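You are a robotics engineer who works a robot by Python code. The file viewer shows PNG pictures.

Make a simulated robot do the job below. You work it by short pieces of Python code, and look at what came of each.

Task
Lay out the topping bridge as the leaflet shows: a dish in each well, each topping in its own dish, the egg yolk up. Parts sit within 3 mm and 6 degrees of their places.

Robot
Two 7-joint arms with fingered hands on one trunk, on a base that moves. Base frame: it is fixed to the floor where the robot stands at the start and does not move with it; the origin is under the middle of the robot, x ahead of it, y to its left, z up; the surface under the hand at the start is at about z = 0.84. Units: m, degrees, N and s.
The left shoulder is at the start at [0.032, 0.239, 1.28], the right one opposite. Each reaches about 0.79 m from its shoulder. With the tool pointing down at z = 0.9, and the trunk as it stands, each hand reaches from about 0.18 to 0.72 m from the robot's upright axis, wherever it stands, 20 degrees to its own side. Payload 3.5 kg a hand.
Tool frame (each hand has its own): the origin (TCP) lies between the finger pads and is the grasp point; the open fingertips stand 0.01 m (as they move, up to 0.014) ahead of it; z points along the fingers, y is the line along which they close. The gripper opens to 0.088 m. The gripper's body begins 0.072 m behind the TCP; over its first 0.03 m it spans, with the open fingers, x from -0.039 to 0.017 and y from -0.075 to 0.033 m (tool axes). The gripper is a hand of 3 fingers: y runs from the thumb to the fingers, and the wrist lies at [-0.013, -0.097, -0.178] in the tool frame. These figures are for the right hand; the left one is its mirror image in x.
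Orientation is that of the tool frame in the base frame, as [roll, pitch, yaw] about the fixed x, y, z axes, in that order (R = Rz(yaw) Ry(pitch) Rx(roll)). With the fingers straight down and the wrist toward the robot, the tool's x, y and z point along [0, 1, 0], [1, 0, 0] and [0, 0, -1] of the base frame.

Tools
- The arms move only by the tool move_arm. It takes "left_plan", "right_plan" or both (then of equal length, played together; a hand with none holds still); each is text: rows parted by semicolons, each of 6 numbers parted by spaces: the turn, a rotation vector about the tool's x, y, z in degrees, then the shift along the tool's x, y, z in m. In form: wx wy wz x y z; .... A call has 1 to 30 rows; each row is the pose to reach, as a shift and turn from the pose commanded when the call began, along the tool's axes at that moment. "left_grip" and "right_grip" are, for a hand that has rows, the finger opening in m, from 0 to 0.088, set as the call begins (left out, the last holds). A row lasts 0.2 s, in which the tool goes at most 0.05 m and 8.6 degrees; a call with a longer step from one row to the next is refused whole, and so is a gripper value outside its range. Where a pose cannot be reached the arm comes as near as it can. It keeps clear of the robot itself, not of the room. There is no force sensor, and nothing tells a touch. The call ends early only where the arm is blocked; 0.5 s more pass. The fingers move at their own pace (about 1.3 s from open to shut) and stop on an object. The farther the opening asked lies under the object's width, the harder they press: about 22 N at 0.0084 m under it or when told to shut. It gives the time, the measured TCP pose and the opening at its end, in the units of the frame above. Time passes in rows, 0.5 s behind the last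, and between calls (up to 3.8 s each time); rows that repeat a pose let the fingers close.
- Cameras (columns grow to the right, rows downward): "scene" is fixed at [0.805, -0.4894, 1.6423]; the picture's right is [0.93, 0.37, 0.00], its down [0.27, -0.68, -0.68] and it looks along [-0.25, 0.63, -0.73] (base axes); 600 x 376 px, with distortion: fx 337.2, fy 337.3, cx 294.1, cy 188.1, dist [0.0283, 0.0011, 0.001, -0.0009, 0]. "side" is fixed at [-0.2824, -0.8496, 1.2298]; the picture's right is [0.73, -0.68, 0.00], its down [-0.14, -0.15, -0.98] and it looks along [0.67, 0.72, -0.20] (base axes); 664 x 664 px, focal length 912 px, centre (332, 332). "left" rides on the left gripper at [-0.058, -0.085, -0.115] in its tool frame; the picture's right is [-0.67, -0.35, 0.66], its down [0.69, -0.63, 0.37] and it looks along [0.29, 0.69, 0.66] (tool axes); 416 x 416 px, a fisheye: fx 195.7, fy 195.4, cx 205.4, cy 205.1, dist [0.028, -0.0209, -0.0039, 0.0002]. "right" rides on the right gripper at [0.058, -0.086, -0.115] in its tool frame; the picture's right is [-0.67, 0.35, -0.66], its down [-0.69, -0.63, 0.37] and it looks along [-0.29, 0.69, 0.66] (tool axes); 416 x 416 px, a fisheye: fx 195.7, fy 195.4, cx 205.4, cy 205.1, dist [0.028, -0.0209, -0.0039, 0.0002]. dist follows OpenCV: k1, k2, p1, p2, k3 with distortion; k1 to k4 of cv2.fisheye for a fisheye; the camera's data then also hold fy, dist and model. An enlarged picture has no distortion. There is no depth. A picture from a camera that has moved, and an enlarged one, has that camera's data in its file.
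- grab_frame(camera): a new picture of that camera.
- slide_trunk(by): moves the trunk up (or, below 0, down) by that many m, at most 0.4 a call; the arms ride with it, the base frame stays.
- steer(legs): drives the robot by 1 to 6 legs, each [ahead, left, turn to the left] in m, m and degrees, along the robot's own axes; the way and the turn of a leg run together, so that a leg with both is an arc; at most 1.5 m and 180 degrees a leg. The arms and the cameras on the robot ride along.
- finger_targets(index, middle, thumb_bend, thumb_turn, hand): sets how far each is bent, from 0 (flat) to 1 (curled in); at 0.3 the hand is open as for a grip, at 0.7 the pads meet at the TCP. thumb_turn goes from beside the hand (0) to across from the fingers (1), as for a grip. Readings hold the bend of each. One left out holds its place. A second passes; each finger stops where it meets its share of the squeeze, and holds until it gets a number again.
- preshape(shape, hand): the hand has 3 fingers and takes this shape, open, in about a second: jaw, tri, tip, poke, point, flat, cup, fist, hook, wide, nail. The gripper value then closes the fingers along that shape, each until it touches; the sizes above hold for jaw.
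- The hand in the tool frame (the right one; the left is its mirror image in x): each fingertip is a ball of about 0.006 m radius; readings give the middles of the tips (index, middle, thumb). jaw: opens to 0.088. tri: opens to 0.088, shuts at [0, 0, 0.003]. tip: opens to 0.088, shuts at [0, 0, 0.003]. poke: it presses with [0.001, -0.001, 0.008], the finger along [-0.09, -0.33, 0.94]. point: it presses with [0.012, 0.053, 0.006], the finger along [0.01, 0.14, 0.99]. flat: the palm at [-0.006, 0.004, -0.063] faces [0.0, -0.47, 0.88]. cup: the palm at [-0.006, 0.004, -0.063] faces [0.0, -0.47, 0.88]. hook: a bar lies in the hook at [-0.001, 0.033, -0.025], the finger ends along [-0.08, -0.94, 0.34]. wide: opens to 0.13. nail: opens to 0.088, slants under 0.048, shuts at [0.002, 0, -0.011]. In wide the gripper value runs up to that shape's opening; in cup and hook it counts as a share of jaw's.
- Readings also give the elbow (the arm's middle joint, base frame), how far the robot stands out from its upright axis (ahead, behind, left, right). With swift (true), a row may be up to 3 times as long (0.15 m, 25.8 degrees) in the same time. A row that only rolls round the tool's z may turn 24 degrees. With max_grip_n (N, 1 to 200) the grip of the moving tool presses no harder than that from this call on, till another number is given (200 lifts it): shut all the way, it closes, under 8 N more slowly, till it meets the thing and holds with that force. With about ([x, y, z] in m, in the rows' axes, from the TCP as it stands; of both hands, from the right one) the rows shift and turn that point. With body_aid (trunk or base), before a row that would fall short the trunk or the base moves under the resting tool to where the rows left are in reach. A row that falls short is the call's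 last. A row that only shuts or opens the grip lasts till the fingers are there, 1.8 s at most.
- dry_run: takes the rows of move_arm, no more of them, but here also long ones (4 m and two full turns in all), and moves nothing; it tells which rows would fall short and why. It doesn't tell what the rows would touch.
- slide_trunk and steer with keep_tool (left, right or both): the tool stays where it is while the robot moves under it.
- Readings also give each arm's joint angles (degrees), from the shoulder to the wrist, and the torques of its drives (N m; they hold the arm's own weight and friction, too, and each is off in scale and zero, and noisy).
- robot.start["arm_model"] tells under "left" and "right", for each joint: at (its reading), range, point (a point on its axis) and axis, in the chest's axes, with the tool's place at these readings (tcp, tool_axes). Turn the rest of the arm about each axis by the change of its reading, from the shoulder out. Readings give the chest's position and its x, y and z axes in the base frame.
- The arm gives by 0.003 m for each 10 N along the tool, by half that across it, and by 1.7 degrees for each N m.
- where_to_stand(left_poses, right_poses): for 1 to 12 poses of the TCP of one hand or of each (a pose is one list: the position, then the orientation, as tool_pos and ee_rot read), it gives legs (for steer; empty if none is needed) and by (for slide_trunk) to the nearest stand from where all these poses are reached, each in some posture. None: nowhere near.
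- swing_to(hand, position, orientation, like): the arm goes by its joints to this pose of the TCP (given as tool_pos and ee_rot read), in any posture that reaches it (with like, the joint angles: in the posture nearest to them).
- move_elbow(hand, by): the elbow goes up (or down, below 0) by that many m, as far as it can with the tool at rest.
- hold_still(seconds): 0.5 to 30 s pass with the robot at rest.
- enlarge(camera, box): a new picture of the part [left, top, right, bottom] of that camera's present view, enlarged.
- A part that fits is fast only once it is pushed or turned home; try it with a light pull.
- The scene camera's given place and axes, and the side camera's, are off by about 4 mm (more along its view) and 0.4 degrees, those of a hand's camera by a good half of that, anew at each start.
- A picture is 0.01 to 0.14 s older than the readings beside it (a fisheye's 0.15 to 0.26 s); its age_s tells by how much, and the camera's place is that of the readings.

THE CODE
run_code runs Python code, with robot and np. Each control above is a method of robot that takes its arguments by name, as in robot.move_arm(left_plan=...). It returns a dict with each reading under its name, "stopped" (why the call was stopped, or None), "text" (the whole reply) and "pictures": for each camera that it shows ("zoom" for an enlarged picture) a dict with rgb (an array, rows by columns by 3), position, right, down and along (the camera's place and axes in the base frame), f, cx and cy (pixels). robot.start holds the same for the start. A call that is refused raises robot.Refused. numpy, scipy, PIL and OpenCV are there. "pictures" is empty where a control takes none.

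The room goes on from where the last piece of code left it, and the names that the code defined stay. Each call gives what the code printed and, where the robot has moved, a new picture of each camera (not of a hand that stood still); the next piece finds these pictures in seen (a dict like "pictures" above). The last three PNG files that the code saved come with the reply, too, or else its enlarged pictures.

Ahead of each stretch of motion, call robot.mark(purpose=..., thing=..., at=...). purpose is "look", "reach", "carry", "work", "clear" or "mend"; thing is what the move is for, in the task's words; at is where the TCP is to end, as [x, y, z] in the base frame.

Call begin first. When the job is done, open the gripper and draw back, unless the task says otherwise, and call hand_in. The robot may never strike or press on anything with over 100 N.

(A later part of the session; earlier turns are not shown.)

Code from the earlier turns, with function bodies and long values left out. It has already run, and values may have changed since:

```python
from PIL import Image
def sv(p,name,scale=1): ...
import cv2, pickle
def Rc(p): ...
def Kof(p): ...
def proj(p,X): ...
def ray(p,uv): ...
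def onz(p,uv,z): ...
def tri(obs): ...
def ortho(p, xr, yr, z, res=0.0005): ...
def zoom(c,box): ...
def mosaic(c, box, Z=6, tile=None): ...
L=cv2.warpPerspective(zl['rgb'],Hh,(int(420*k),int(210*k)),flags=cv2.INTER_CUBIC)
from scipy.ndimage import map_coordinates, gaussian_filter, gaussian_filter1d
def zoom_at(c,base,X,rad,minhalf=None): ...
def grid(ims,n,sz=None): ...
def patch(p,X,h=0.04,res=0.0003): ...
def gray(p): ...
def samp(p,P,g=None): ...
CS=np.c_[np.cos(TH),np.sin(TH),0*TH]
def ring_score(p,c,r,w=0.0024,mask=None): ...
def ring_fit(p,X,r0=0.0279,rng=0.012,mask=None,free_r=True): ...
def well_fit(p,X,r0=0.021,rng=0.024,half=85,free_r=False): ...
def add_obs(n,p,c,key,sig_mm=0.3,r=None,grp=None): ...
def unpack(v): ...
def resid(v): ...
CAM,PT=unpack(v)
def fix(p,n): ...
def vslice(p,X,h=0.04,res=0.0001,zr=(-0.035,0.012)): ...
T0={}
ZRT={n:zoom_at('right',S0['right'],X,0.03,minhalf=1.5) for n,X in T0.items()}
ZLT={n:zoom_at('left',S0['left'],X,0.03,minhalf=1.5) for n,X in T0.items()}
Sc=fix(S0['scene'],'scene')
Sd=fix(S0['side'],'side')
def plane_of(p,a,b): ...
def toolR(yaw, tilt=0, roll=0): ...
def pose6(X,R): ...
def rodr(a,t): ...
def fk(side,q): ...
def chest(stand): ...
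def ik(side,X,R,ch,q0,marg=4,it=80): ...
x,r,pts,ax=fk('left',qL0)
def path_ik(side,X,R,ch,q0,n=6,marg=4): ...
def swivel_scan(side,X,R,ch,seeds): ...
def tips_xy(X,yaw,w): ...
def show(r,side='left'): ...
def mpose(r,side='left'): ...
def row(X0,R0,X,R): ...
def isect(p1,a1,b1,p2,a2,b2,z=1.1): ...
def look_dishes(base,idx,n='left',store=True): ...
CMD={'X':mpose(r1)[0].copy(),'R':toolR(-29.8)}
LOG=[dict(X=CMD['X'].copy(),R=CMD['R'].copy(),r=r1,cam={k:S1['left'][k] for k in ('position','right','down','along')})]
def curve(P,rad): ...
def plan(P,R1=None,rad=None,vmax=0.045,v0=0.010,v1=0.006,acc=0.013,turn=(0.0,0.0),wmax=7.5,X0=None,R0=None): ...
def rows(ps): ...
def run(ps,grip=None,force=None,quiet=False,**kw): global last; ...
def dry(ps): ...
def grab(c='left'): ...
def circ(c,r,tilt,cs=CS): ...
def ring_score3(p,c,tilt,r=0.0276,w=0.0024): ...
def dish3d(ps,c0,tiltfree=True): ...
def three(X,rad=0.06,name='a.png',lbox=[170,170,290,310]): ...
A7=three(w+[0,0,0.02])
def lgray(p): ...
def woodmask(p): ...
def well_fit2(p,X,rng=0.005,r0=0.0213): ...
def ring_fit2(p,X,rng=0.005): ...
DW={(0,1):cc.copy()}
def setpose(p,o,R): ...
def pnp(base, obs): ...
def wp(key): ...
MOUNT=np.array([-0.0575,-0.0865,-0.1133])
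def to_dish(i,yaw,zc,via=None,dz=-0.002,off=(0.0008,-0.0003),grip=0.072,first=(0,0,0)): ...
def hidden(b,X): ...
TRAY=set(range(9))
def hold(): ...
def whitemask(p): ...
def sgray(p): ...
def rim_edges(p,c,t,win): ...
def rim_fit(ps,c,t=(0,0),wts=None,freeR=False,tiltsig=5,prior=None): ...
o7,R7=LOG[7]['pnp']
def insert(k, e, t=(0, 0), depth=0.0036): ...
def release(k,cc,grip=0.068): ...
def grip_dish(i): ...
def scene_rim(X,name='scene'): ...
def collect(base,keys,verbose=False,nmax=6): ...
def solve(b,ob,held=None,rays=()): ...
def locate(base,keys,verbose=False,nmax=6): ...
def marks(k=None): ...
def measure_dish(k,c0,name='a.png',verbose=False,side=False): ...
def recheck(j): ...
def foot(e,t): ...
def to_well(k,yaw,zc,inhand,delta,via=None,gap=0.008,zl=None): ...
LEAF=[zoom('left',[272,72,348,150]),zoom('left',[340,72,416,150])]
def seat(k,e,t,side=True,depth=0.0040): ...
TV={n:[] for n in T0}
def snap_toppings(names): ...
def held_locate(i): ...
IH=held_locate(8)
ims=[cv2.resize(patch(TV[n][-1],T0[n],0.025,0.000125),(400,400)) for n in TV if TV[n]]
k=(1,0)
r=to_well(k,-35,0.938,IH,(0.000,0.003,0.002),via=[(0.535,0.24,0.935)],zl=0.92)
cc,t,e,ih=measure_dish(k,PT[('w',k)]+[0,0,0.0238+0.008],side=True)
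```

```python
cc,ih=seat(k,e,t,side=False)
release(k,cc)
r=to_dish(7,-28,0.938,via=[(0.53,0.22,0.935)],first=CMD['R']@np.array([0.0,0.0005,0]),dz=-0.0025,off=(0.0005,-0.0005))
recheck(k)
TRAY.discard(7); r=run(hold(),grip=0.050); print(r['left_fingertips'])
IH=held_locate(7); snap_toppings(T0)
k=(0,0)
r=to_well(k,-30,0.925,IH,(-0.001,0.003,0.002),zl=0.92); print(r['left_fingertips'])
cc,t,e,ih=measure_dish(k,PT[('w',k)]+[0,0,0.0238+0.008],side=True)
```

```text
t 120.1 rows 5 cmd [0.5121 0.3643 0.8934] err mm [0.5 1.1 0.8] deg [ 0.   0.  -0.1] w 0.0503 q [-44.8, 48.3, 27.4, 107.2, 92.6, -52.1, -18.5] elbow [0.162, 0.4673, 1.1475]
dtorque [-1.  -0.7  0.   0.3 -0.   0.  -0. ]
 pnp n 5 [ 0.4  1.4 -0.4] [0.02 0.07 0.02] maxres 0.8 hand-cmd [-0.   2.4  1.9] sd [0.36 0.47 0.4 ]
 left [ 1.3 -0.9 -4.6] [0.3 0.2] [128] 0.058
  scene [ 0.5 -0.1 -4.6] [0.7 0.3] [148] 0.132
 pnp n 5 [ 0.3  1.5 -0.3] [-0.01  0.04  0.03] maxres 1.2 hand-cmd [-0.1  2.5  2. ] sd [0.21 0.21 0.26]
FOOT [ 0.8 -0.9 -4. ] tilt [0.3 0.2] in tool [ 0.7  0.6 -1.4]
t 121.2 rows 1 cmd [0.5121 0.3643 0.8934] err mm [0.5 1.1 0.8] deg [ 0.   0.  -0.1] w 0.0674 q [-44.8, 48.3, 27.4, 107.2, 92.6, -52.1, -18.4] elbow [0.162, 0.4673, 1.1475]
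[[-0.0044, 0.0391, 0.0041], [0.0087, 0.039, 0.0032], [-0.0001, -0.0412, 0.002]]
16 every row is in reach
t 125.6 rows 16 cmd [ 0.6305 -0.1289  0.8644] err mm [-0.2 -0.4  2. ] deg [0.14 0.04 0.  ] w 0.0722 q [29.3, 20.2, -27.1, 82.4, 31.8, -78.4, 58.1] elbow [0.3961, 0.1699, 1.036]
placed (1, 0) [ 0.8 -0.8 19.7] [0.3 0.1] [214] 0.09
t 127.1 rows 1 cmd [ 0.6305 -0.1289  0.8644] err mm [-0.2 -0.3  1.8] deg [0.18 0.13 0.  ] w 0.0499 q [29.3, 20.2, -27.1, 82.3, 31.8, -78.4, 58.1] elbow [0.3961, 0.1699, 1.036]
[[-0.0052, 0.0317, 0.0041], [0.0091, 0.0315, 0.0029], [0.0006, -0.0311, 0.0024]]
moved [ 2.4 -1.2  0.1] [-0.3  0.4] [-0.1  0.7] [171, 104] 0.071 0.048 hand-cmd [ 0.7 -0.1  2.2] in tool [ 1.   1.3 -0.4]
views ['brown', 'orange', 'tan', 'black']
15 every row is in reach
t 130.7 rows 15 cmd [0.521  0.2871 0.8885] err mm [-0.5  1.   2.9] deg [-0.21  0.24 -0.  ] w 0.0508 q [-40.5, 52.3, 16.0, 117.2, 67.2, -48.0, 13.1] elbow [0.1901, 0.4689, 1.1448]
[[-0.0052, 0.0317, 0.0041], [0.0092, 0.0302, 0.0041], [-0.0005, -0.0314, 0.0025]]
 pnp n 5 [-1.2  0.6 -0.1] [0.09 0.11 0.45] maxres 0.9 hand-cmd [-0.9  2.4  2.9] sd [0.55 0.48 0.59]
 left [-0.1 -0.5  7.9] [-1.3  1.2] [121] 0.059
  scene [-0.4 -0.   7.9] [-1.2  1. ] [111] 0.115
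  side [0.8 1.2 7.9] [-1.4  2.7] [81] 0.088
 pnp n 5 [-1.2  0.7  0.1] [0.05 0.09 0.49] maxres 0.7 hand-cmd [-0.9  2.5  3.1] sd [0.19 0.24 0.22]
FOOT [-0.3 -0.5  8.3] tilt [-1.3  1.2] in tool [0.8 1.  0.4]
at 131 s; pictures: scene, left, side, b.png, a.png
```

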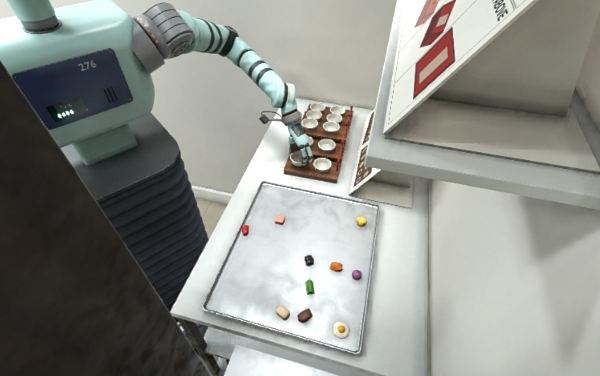

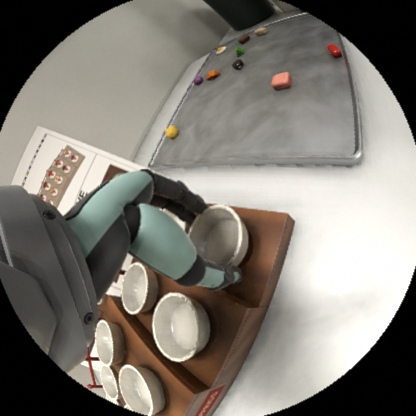

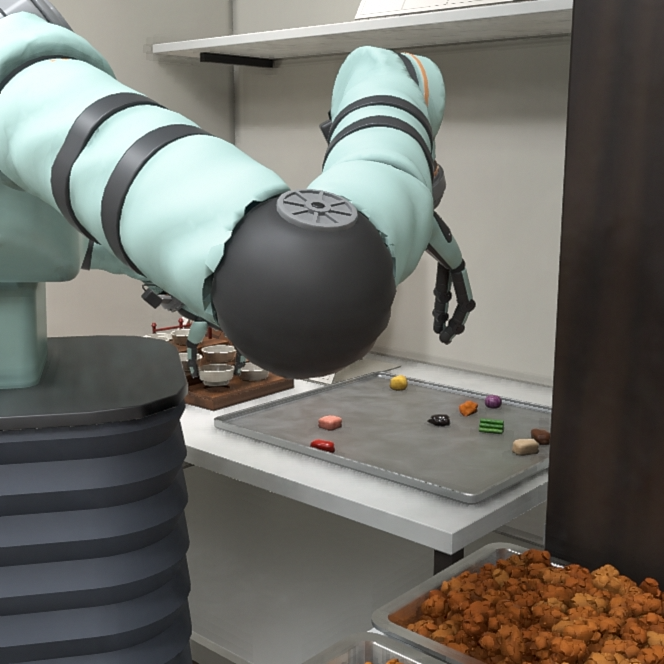

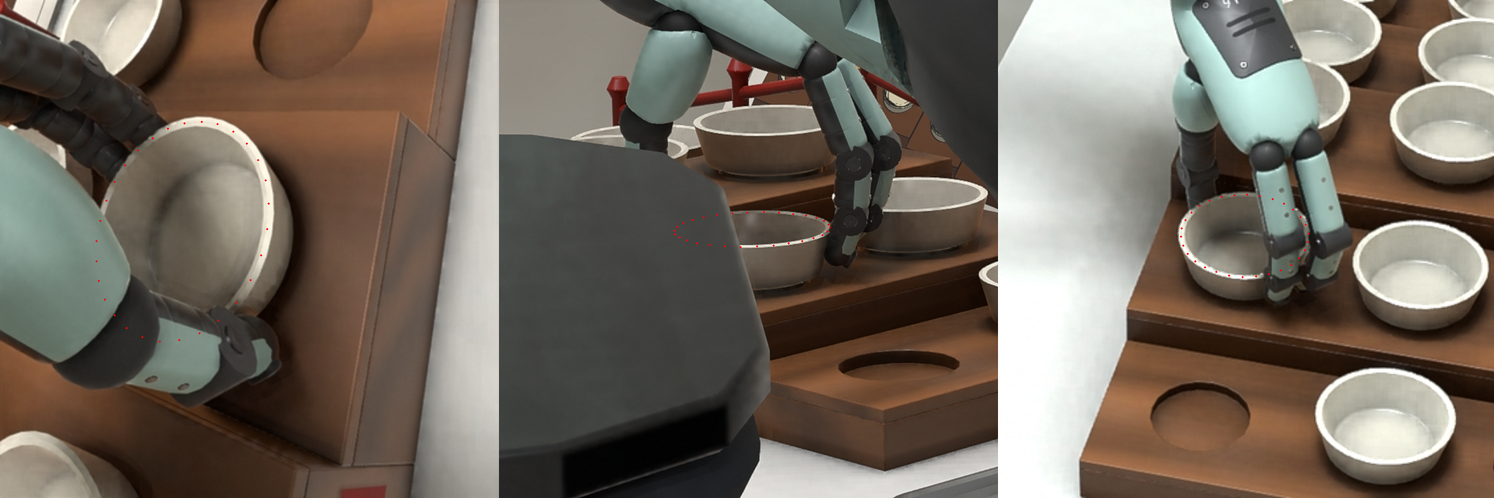

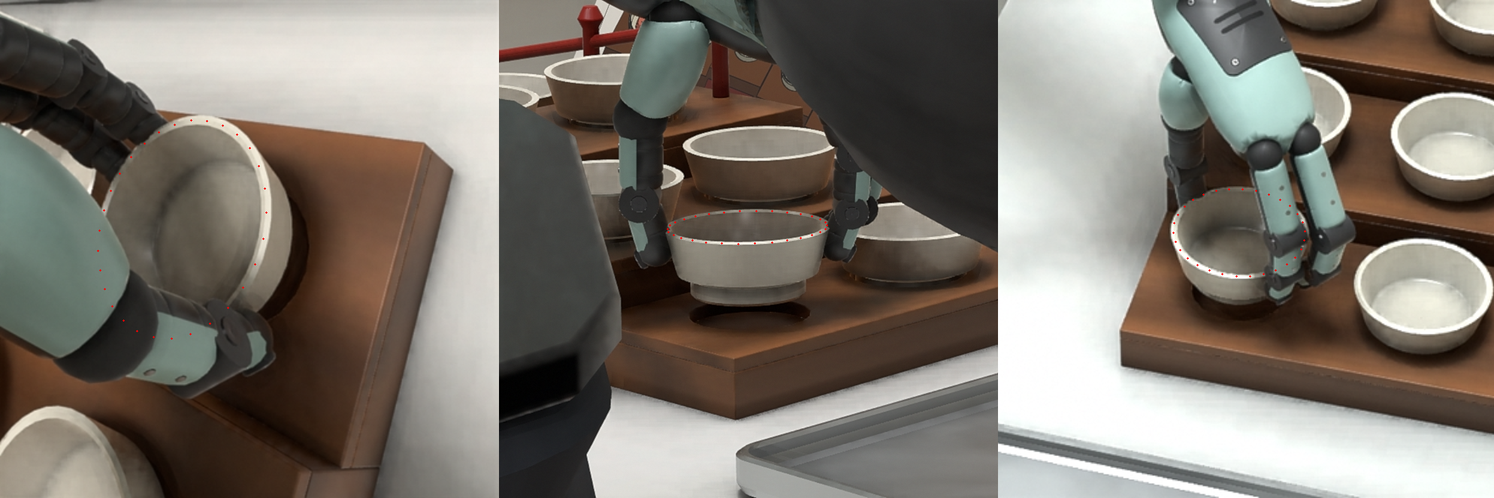

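```python
cc,ih=seat(k,e,t,side=True)
release(k,cc)
for n in T0:
    TV[n]+= [fix(ZRT[n],'right'),fix(ZLT[n],'left'),fix(zoom_at('scene',Sc,T0[n],0.03),'scene')]
    if n not in ('egg',): TV[n].append(fix(zoom_at('side',Sd,T0[n],0.03),'side'))
ims=[]
for n in T0:
    row_=[]
    for p in TV[n]:
        uv=proj(p,T0[n])[0]; d=(T0[n]-p['position'])@p['along']; h=0.028*p['f']/d*np.linalg.norm(T0[n]-p['position'])/d
        M=np.array([[100/h,0,100-uv[0]*100/h],[0,100/h,100-uv[1]*100/h]]); row_.append(cv2.warpAffine(p['rgb'],M,(200,200)))
    while len(row_)<6: row_.append(np.zeros((200,200,3),np.uint8))
    ims+=row_
Image.fromarray(grid(ims,6)).resize((960,1600)).save('a.png')
```

```text
t 132.8 rows 5 cmd [0.5213 0.2875 0.8762] err mm [-0.9  1.3 -0.3] deg [ 0.02  0.13 -0.2 ] w 0.0508 q [-39.2, 50.1, 14.3, 116.1, 62.9, -47.3, 12.5] elbow [0.1877, 0.4606, 1.1324]
dtorque [ 0.3 -0.1 -0.4  0.5  0.1  0.  -0.1]
 pnp n 3 [-1.1  2.1 -0.2] [-0.03 -0.04 -0.01] maxres 0.8 hand-cmd [-0.4  3.2  2.1] sd [0.54 0.53 0.56]
 left [ 0.8  0.5 -4.6] [ 0.  -0.4] [130] 0.058
  scene [ 0.4  0.  -4.6] [ 0.3 -0.4] [132] 0.131
  side [ 1.5  1.  -4.6] [0. 0.] [171] 0.082
 pnp n 3 [-1.3  1.7  0.1] [-0.02 -0.04  0.04] maxres 1.1 hand-cmd [-0.7  2.7  2.4] sd [0.21 0.29 0.23]
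FOOT [ 0.6  0.  -4.3] tilt [ 0.  -0.4] in tool [0.8 1.3 0.1]
t 134.0 rows 1 cmd [0.5213 0.2875 0.8762] err mm [-0.9  1.3 -0.4] deg [ 0.02  0.13 -0.2 ] w 0.0693 q [-39.2, 50.1, 14.3, 116.1, 62.9, -47.3, 12.5] elbow [0.1877, 0.4606, 1.1324]
[[-0.0043, 0.0388, 0.005], [0.0087, 0.041, 0.0024], [0.0004, -0.0404, 0.0022]]
at 134 s; pictures: scene, left, side, b.png, a.png
```

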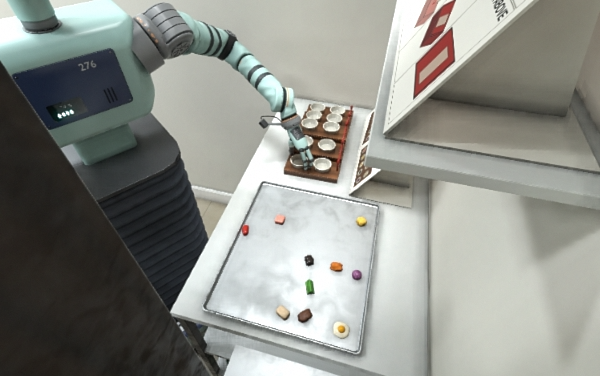

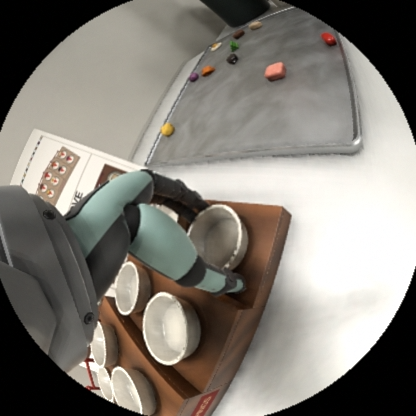

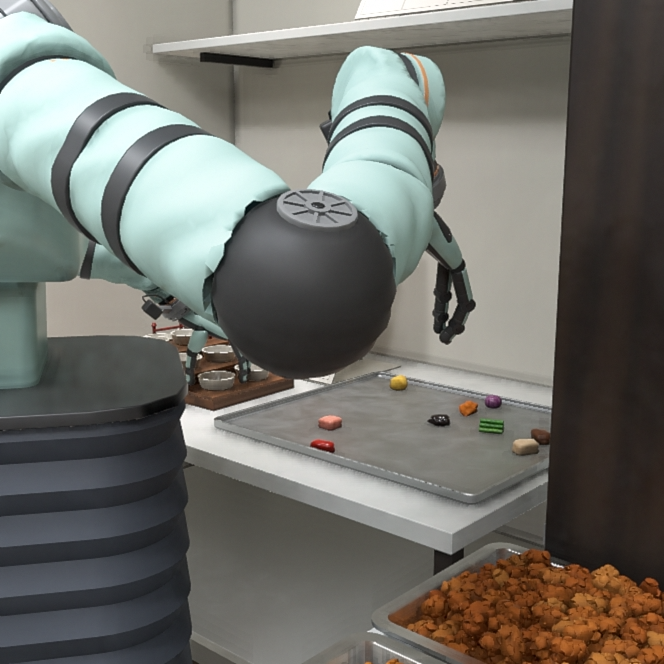

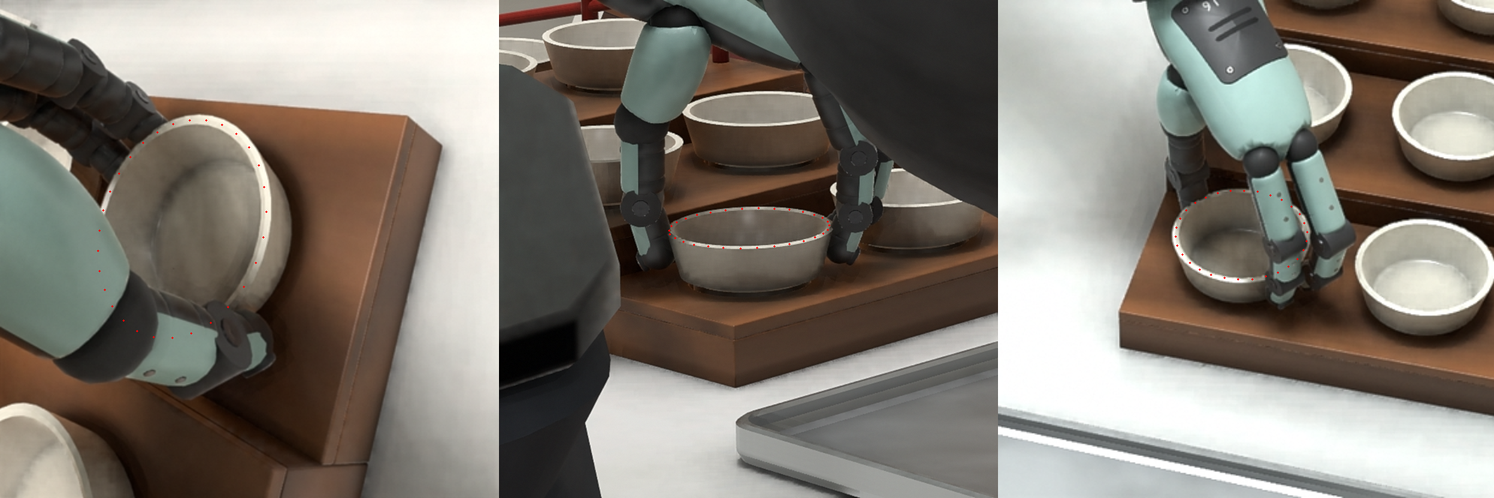

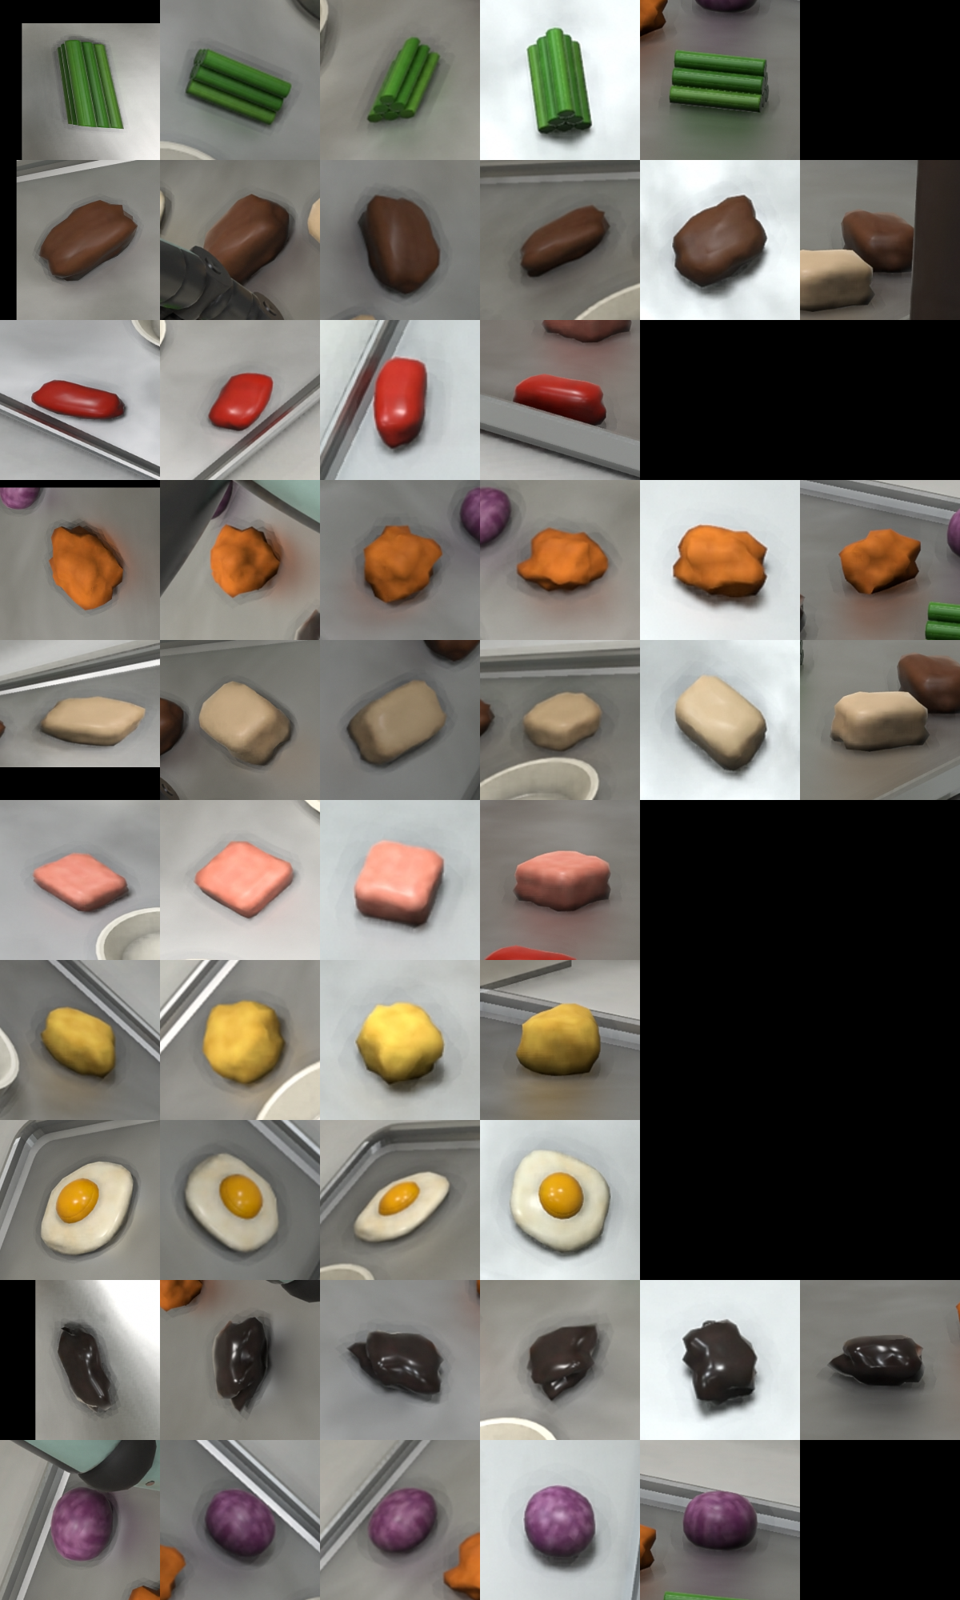

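```python
from scipy.ndimage import binary_fill_holes, label, binary_opening, binary_closing, distance_transform_edt
ZT=0.8431
def colmask(rgb,n):
    a=gaussian_filter(rgb.astype(np.float32),(0.8,0.8,0))+1; R_,G_,B_=a[...,0],a[...,1],a[...,2]; V_=a.mean(2)
    if n=='green': return (G_>R_*1.22)&(G_>B_*1.45)|((V_<38)&(G_>=R_))
    if n=='brown': return ((R_>G_*1.27)&(V_<125))|((V_<48)&(R_>G_*1.05))
    if n=='red': return (R_>G_*1.9)
    if n=='orange': return (R_>G_*1.35)&(R_>B_*2.3)
    if n=='tan': return (R_>B_*1.24)&(R_<G_*1.33)
    if n=='pink': return (R_>G_*1.27)
    if n=='yellow': return (R_>B_*1.8)&(R_<G_*1.5)
    if n=='egg': return (R_>B_*1.085)
    if n=='black': return (V_<68)&(R_>=G_*0.97)
    if n=='purple': return (R_>G_*1.25)&(B_>G_*1.15)
def seg(p,n,X):
    m=colmask(p['rgb'],n); m=binary_fill_holes(binary_closing(m,iterations=2)); m=binary_opening(m,iterations=1)
    L,k_=label(m); uv=proj(p,X)[0].round().astype(int)
    if k_==0: return m
    j=L[np.clip(uv[1],0,m.shape[0]-1),np.clip(uv[0],0,m.shape[1]-1)]
    if j==0: j=np.argmax(np.bincount(L.ravel())[1:])+1
    return L==j
def sdf(p,m,X):
    s=distance_transform_edt(~m)-distance_transform_edt(m); d=X-p['position']; return s*(d@p['along'])**2/np.linalg.norm(d)/p['f']
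SKIP={('brown',1),('brown',5),('red',3)}
RES=0.0004; gx=np.arange(0.024,-0.024,-RES); gz=np.arange(0,0.028,RES)+ZT
HULL={}; ims=[]; 
for n in T0:
    X=T0[n]; GX,GY,GZ=np.meshgrid(X[0]+gx,X[1]+gx,gz,indexing='ij'); G=np.c_[GX.ravel(),GY.ravel(),GZ.ravel()]; S=np.full(len(G),-1.); row_=[]
    for j,p in enumerate(TV[n]):
        m=seg(p,n,X); im=p['rgb'].copy(); cs,_=cv2.findContours(m.astype(np.uint8),cv2.RETR_EXTERNAL,cv2.CHAIN_APPROX_NONE); cv2.drawContours(im,cs,-1,(0,255,255),1)
        uv=proj(p,X)[0]; d=(X-p['position'])@p['along']; h=0.028*p['f']/d*np.linalg.norm(X-p['position'])/d
        row_.append(cv2.warpAffine(im,np.array([[100/h,0,100-uv[0]*100/h],[0,100/h,100-uv[1]*100/h]]),(200,200)))
        if (n,j) in SKIP: continue
        uv=proj(p,G); S=np.maximum(S,map_coordinates(sdf(p,m,X),[uv[:,1],uv[:,0]],order=1,mode='nearest'))
    H_=(S<0.0003).reshape(GX.shape); HULL[n]=H_
    hm=np.where(H_.any(2),(H_*np.arange(len(gz))).max(2),0)*RES
    while len(row_)<6: row_.append(np.zeros((200,200,3),np.uint8))
    row_.append(cv2.resize(cv2.applyColorMap((hm/0.028*255).astype(np.uint8),cv2.COLORMAP_TURBO)[...,::-1],(200,200),interpolation=cv2.INTER_NEAREST)); ims+=row_
    print(n,'height',round(hm.max()*1e3,1),'centroid',np.array([GX[H_].mean(),GY[H_].mean(),GZ[H_].mean()]))
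Image.fromarray(grid(ims,7)).resize((1120,1600)).save('a.png')
```

```text
green height 21.2 centroid [ 0.7004 -0.1076  0.8514]
brown height 26.4 centroid [ 0.7143 -0.1792  0.8522]
red height 27.6 centroid [ 0.4735 -0.0114  0.8534]
orange height 22.4 centroid [ 0.747  -0.0298  0.8514]
tan height 20.8 centroid [ 0.6632 -0.191   0.8513]
pink height 20.8 centroid [0.5499 0.0578 0.8508]
yellow height 27.2 centroid [0.7733 0.1358 0.8535]
egg height 27.6 centroid [ 0.8004 -0.1773  0.8515]
black height 18.0 centroid [ 0.6742 -0.0376  0.8499]
purple height 22.4 centroid [ 0.8018 -0.0328  0.8521]
at 134 s; pictures: a.png
```

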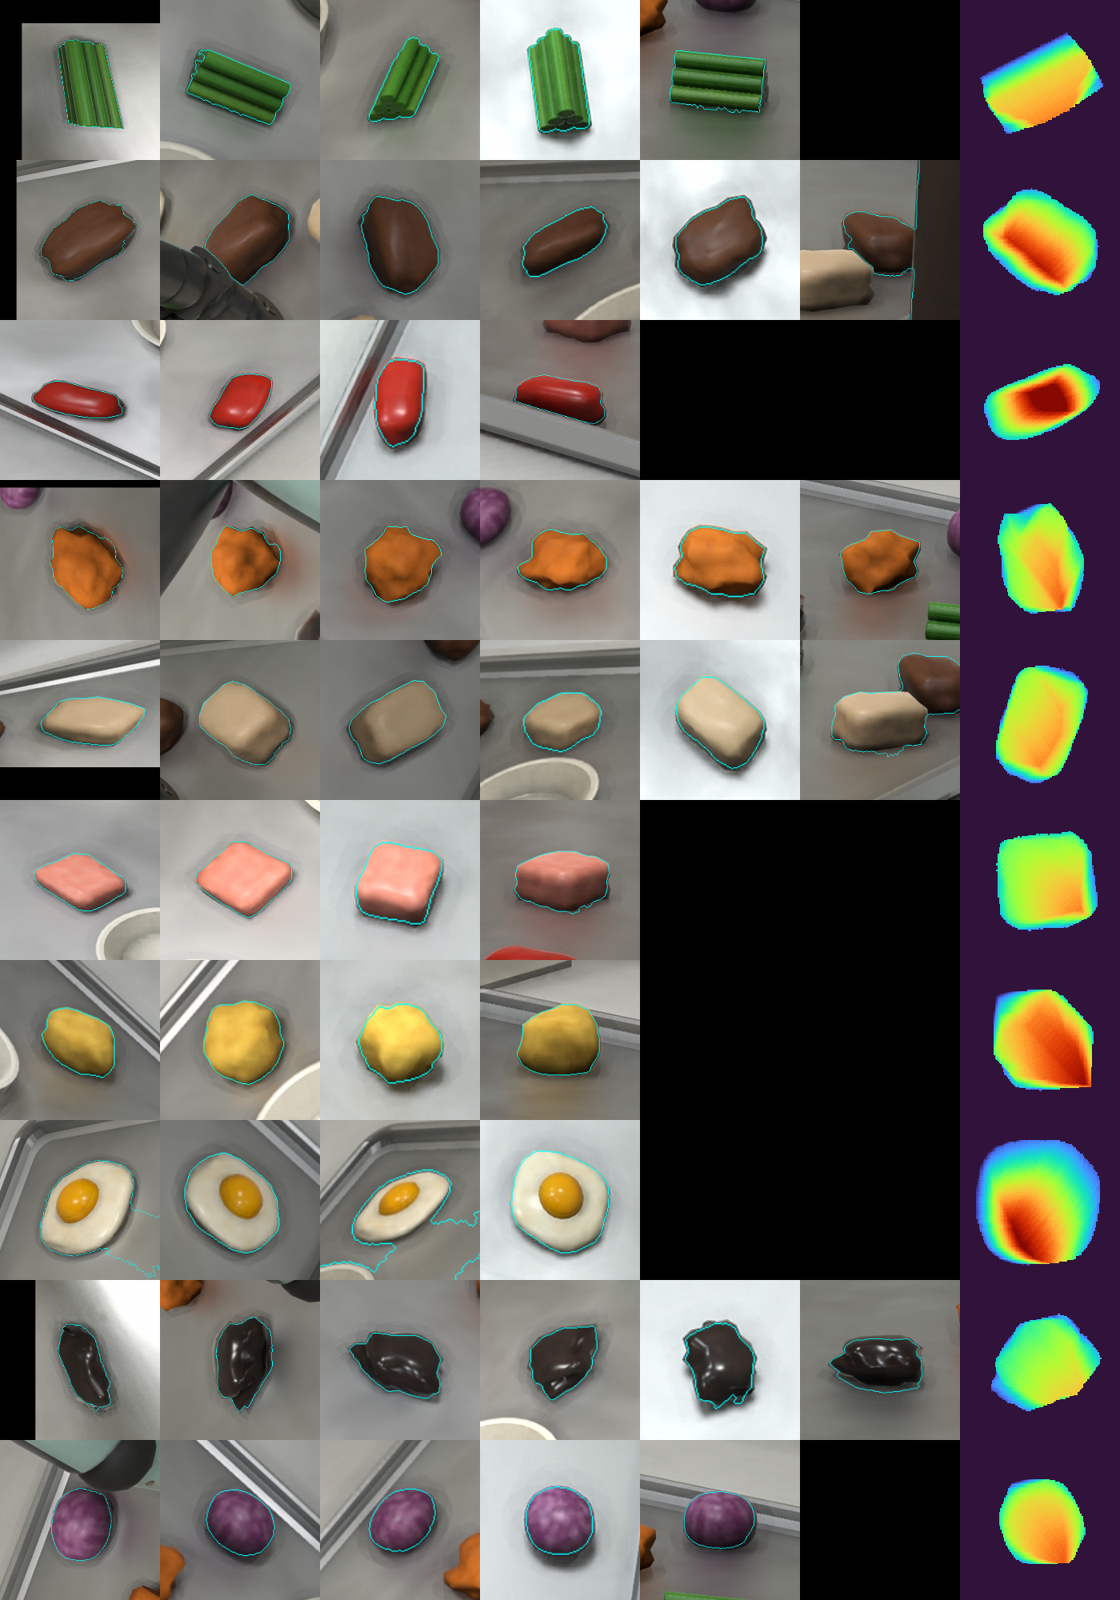

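```python
k_=3.6
# homography for the near view of the leaflet, from dish centres refined by image alignment with the side view
def hom(srcpts,dstmm): return cv2.findHomography(np.float32(srcpts),np.float32(dstmm)*k_+np.float32([210*k_,115*k_]))[0]
H0=hom(np.array([[113,309],[437,133],[654,36],[672,733],[356,800],[157,480],[208,714]])/2,[[-156,-90],[-78,-90],[-39,-92.8],[-39,82.5],[-117,82.5],[-156,-39],[-156,39]])
L0=cv2.warpPerspective(LEAF[0]['rgb'],H0,(L.shape[1],L.shape[0]),flags=cv2.INTER_CUBIC)
POS={'green':(4,1),'brown':(3,1),'red':(2,1),'orange':(1,1),'tan':(0,1),'pink':(4,0),'yellow':(3,0),'egg':(2,0),'black':(1,0),'purple':(0,0)}
LT={}
for n,(c,r_) in POS.items():
    src=L0 if n in('pink','yellow') else L
    cx,cy=(210+(2-c)*78)*k_,(115+(0.5-r_)*78)*k_
    # centre on the dish's outer edge
    g=gaussian_filter(src[...,2].astype(np.float32),1.0); best=(-1e9,)
    for dx in np.arange(-10,10.1,0.5):
        for dy in np.arange(-10,10.1,0.5):
            f=lambda rr: map_coordinates(g,[cy+dy+rr*k_*CS[:,1],cx+dx+rr*k_*CS[:,0]],order=1)
            s=np.tanh(((f(20.2)+f(22.8))/2-f(21.5))/30).sum()
            if s>best[0]: best=(s,dx,dy)
    cx+=best[1]; cy+=best[2]; s=k_*0.125
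    LT[n]=cv2.warpAffine(src,np.array([[s,0,cx-200*s],[0,s,cy-200*s]]),(400,400),flags=cv2.INTER_CUBIC|cv2.WARP_INVERSE_MAP)
HT={'green':.018,'brown':.016,'red':.014,'orange':.018,'tan':.016,'pink':.013,'yellow':.022,'egg':.008,'black':.014,'purple':.018}
def radial(mask,c,res):
    th=np.radians(np.arange(360)); rr=np.arange(0,0.024,0.0001)
    # azimuth from up, counter-clockwise
    v=map_coordinates(mask.astype(np.float32),[c[0]-np.outer(np.cos(th),rr)/res,c[1]-np.outer(np.sin(th),rr)/res],order=1)
    return (v>0.5).sum(1)*0.1
LM={}; MT={}; ims=[]
import matplotlib; matplotlib.use('Agg'); import matplotlib.pyplot as plt
fig,ax=plt.subplots(2,5,figsize=(16,6))
for a_,n in zip(ax.ravel(),POS):
    a=gaussian_filter(LT[n].astype(np.float32),(2,2,0)); yy,xx=np.mgrid[:400,:400]; rad=np.hypot(yy-200,xx-200)
    bg=np.median(a[(rad>158)&(rad<164)],axis=0); dcol=np.linalg.norm(a-bg,axis=2)
    m=(dcol>(22 if n=='egg' else 75))&(rad<(162 if n!='egg' else 164)); m=binary_fill_holes(binary_closing(m,iterations=3)); m=binary_opening(m,iterations=3); Lb,_=label(m); m=Lb==Lb[200,200]; LM[n]=m
    cl=np.array(np.nonzero(m)).mean(1); rl=radial(m,cl,0.000125)
    hm=HULL[n][:,:,:int(HT[n]/RES)].sum(2)>=4; ch_=np.array(np.nonzero(hm)).mean(1); rh=radial(hm,ch_,RES)
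    err=np.array([np.std(np.roll(rl,s)-rh) for s in range(360)]); a_.plot(err); a_.set_title(n); a_.grid()
    mins=[s for s in range(360) if err[s]<=min(err[(s+d)%360] for d in range(-15,16))]; mins.sort(key=lambda s:err[s])
    MT[n]=dict(c=np.array([T0[n][0]+0.024-ch_[0]*RES,T0[n][1]+0.024-ch_[1]*RES]),off=-(cl-200)*0.000125,mins=mins,err=err,rl=rl,rh=rh)
    print(n,'centre',MT[n]['c'],'leaflet offset mm',(MT[n]['off']*1e3).round(1),'turns',[(s if s<=180 else s-360,round(err[s],2)) for s in mins[:4]],'size x,y',round(rl[0]+rl[180],1),round(rl[90]+rl[270],1))
    im=LT[n].copy(); s=mins[0]; th=np.radians(np.arange(360)); r2=np.roll(rh,-s)/0.125
    cv2.polylines(im,[np.c_[cl[1]-r2*np.sin(th),cl[0]-r2*np.cos(th)].astype(np.int32)],True,(0,0,255),2); ims.append(im)
fig.savefig('b.png',dpi=80); Image.fromarray(grid(ims,5)).resize((1600,640)).save('a.png')
```

```text
Traceback (most recent call last):
  File "code56", line 28, in <module>
    import matplotlib; matplotlib.use('Agg'); import matplotlib.pyplot as plt
    ^^^^^^^^^^^^^^^^^
ModuleNotFoundError: No module named 'matplotlib'
at 134 s; pictures: none, as the robot has not moved
```

```python
LM={}; MT={}; ims=[]; ims2=[]
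for n in POS:
    a=gaussian_filter(LT[n].astype(np.float32),(2,2,0)); yy,xx=np.mgrid[:400,:400]; rad=np.hypot(yy-200,xx-200)
    bg=np.median(a[(rad>158)&(rad<164)],axis=0); dcol=np.linalg.norm(a-bg,axis=2)
    m=(dcol>(22 if n=='egg' else 75))&(rad<(162 if n!='egg' else 164)); m=binary_fill_holes(binary_closing(m,iterations=3)); m=binary_opening(m,iterations=3); Lb,_=label(m); m=Lb==Lb[200,200]; LM[n]=m
    cl=np.array(np.nonzero(m)).mean(1); rl=radial(m,cl,0.000125)
    hm=HULL[n][:,:,:int(HT[n]/RES)].sum(2)>=4; ch_=np.array(np.nonzero(hm)).mean(1); rh=radial(hm,ch_,RES)
    err=np.array([np.std(np.roll(rl,s)-rh) for s in range(360)])
    mins=[s for s in range(360) if err[s]<=min(err[(s+d)%360] for d in range(-15,16))]; mins.sort(key=lambda s:err[s])
    MT[n]=dict(c=np.array([T0[n][0]+0.024-ch_[0]*RES,T0[n][1]+0.024-ch_[1]*RES]),off=-(cl-200)*0.000125,mins=mins,err=err,rl=rl,rh=rh)
    print(n,'centre',MT[n]['c'],'leaflet offset mm',(MT[n]['off']*1e3).round(1),'turns',[(s if s<=180 else s-360,float(round(err[s],2))) for s in mins[:4]],'size x,y',round(rl[0]+rl[180],1),round(rl[90]+rl[270],1))
    for s,L_ in ((mins[0],ims),(mins[1],ims2)):
        im=LT[n].copy(); th=np.radians(np.arange(360)); r2=np.roll(rh,-s)/0.125
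        cv2.polylines(im,[np.c_[cl[1]-r2*np.sin(th),cl[0]-r2*np.cos(th)].astype(np.int32)],True,(0,0,255),2); cv2.putText(im,str(s if s<=180 else s-360),(5,30),0,1,(255,255,255),2); L_.append(im)
Image.fromarray(grid(ims[:5]+ims2[:5]+ims[5:]+ims2[5:],5)).resize((1600,1280)).save('a.png')
```

```text
green centre [ 0.7013 -0.1069] leaflet offset mm [0.1 0.1] turns [(27, 0.6), (-153, 0.6)] size x,y 21.0 33.7
brown centre [ 0.7148 -0.1794] leaflet offset mm [0.1 0.1] turns [(144, 0.92), (-35, 1.16)] size x,y 24.0 36.1
red centre [ 0.4734 -0.0109] leaflet offset mm [ 0.1 -0.1] turns [(-158, 0.31), (23, 0.76)] size x,y 19.1 35.9
orange centre [ 0.7476 -0.0293] leaflet offset mm [0.  0.2] turns [(-77, 0.59), (105, 0.9), (106, 0.9)] size x,y 23.6 35.1
tan centre [ 0.6636 -0.1909] leaflet offset mm [0.3 0.1] turns [(-107, 0.37), (74, 0.55)] size x,y 23.7 34.9
pink centre [0.5503 0.0582] leaflet offset mm [0.3 0. ] turns [(95, 0.5), (-85, 0.54), (-175, 0.61), (5, 0.62)] size x,y 27.4 26.9
yellow centre [0.7737 0.1364] leaflet offset mm [0. 0.] turns [(-70, 0.99), (107, 1.16), (175, 1.51), (-10, 1.57)] size x,y 26.8 30.0
egg centre [ 0.803  -0.1778] leaflet offset mm [0.  0.1] turns [(-171, 0.6), (8, 0.61), (-81, 0.63), (95, 0.63)] size x,y 40.9 40.8
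black centre [ 0.6744 -0.037 ] leaflet offset mm [0.3 0.2] turns [(37, 0.76), (-147, 1.64)] size x,y 24.2 32.2
purple centre [ 0.8023 -0.0325] leaflet offset mm [-0.   0.1] turns [(-90, 0.53), (17, 0.61), (90, 0.62), (-171, 0.67)] size x,y 26.9 26.6
at 134 s; pictures: a.png
```

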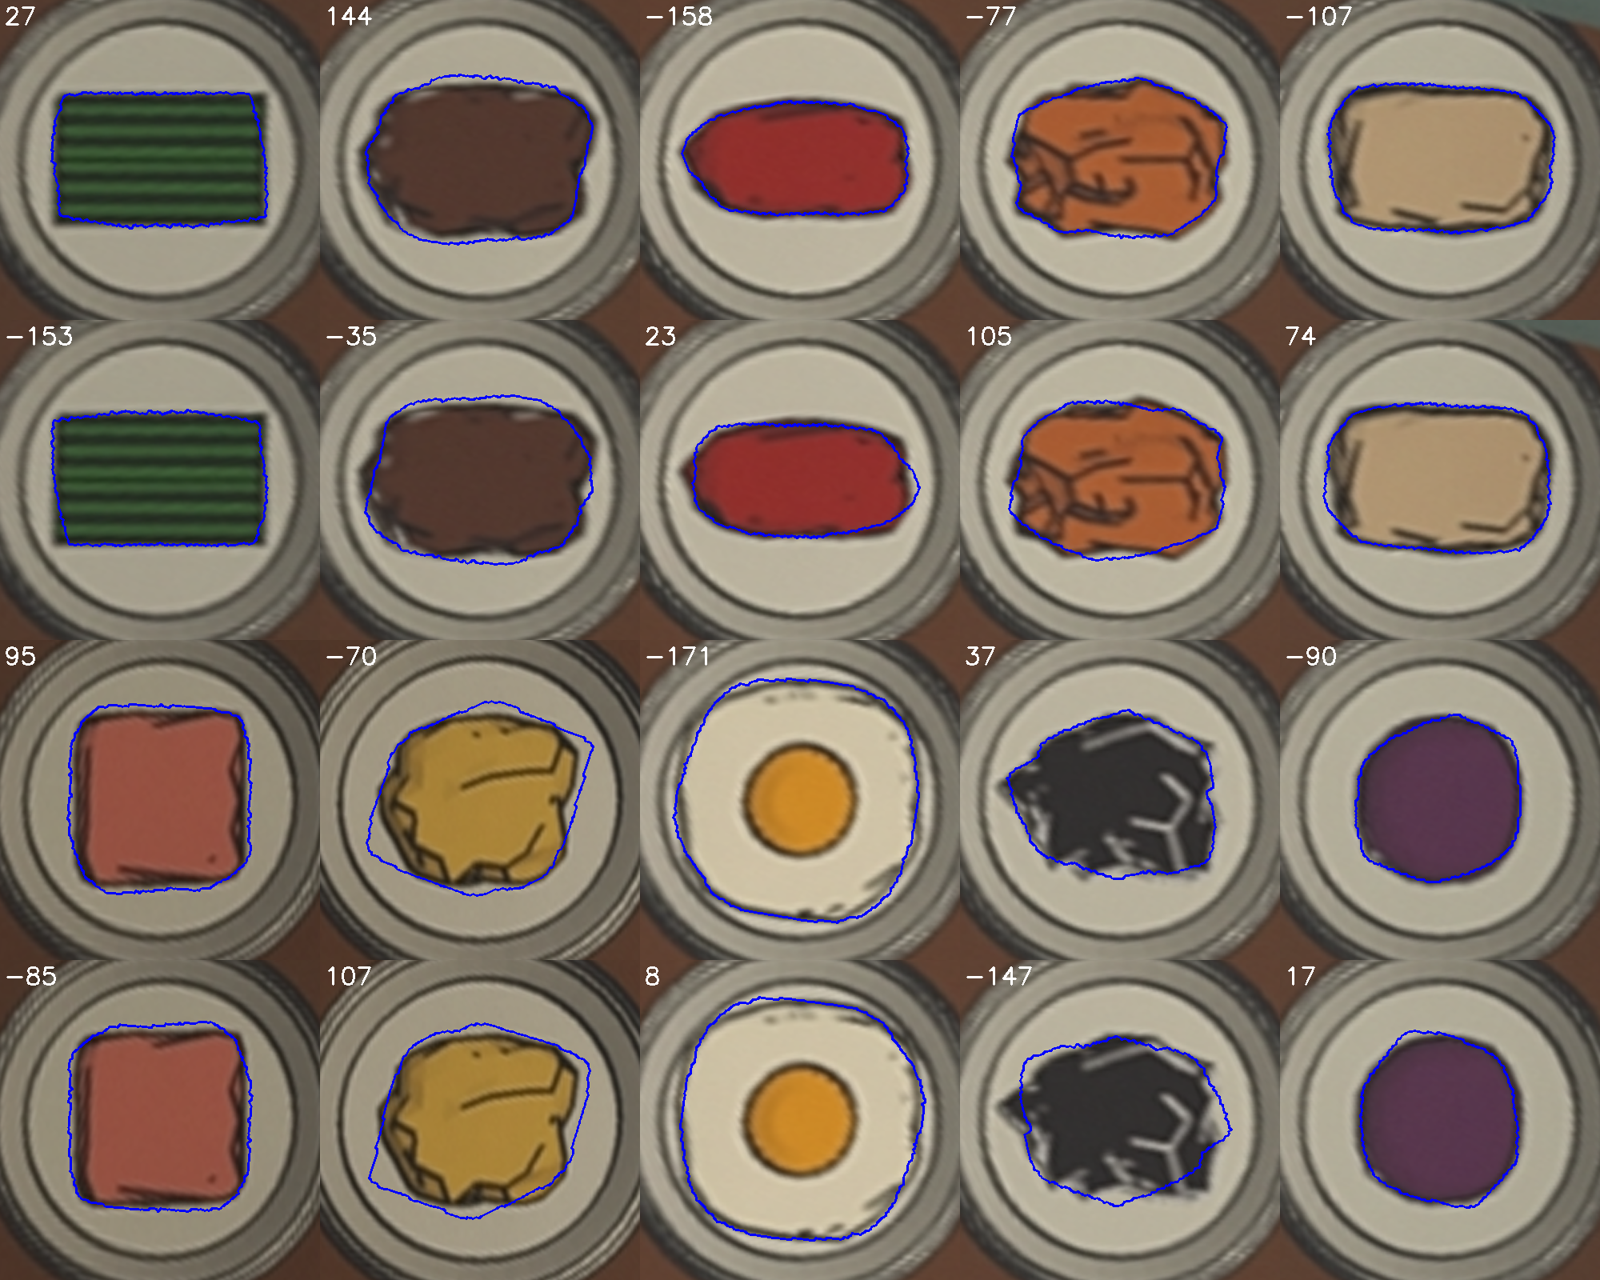

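```python
# dish floor depth from the scene camera
for j in ((0,1),(1,1)):
    z=fix(zoom_at('scene',Sc,DW[j],0.04),'scene'); a=DW[j]-z['position']; a0=np.arctan2(a[1],a[0]); th=a0+np.radians(np.linspace(-70,70,40)); cs=np.c_[np.cos(th),np.sin(th),0*th]
    ims=[]
    o=patch(z,DW[j]-[0,0,0.0155],0.035,0.00015).copy(); cv2.circle(o,(233,233),int(0.0215/0.00015),(255,0,0),1); ims.append(cv2.resize(o,(460,460)))
o1_=ims[0]; zl7=setpose(A7['left'],o7,R7); o=patch(zl7,DW[(0,1)]-[0,0,0.0155],0.035,0.00015).copy(); cv2.circle(o,(233,233),int(0.0215/0.00015),(255,0,0),1)
top=np.hstack([o1_,cv2.resize(o,(460,460)),np.zeros((460,680,3),np.uint8)])
ims=[]
for p in TV['red']:
    o=cv2.resize(patch(p,np.r_[MT['red']['c'],0.851],0.03,0.00015),(400,400)); cv2.drawMarker(o,(200,200),(0,255,255),cv2.MARKER_CROSS,10); ims.append(o)
Image.fromarray(np.vstack([top,np.hstack(ims)])).save('a.png')
ims=[]
for n in T0:
    p=TV[n][-1] if n!='egg' else TV[n][2]
    o=vslice(p,np.r_[MT[n]['c'],ZT],0.025,0.000125,(-0.0125,0.030)).copy()
    for zz in range(0,30,5): v_=int((30-zz)/0.125); cv2.line(o,(0,v_),(400 if zz==0 else 20,v_),(255,0,0),1)
    ims.append(cv2.resize(o,(400,340)))
Image.fromarray(grid(ims,4)).save('b.png')
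```

```text
at 134 s; pictures: a.png, b.png
```

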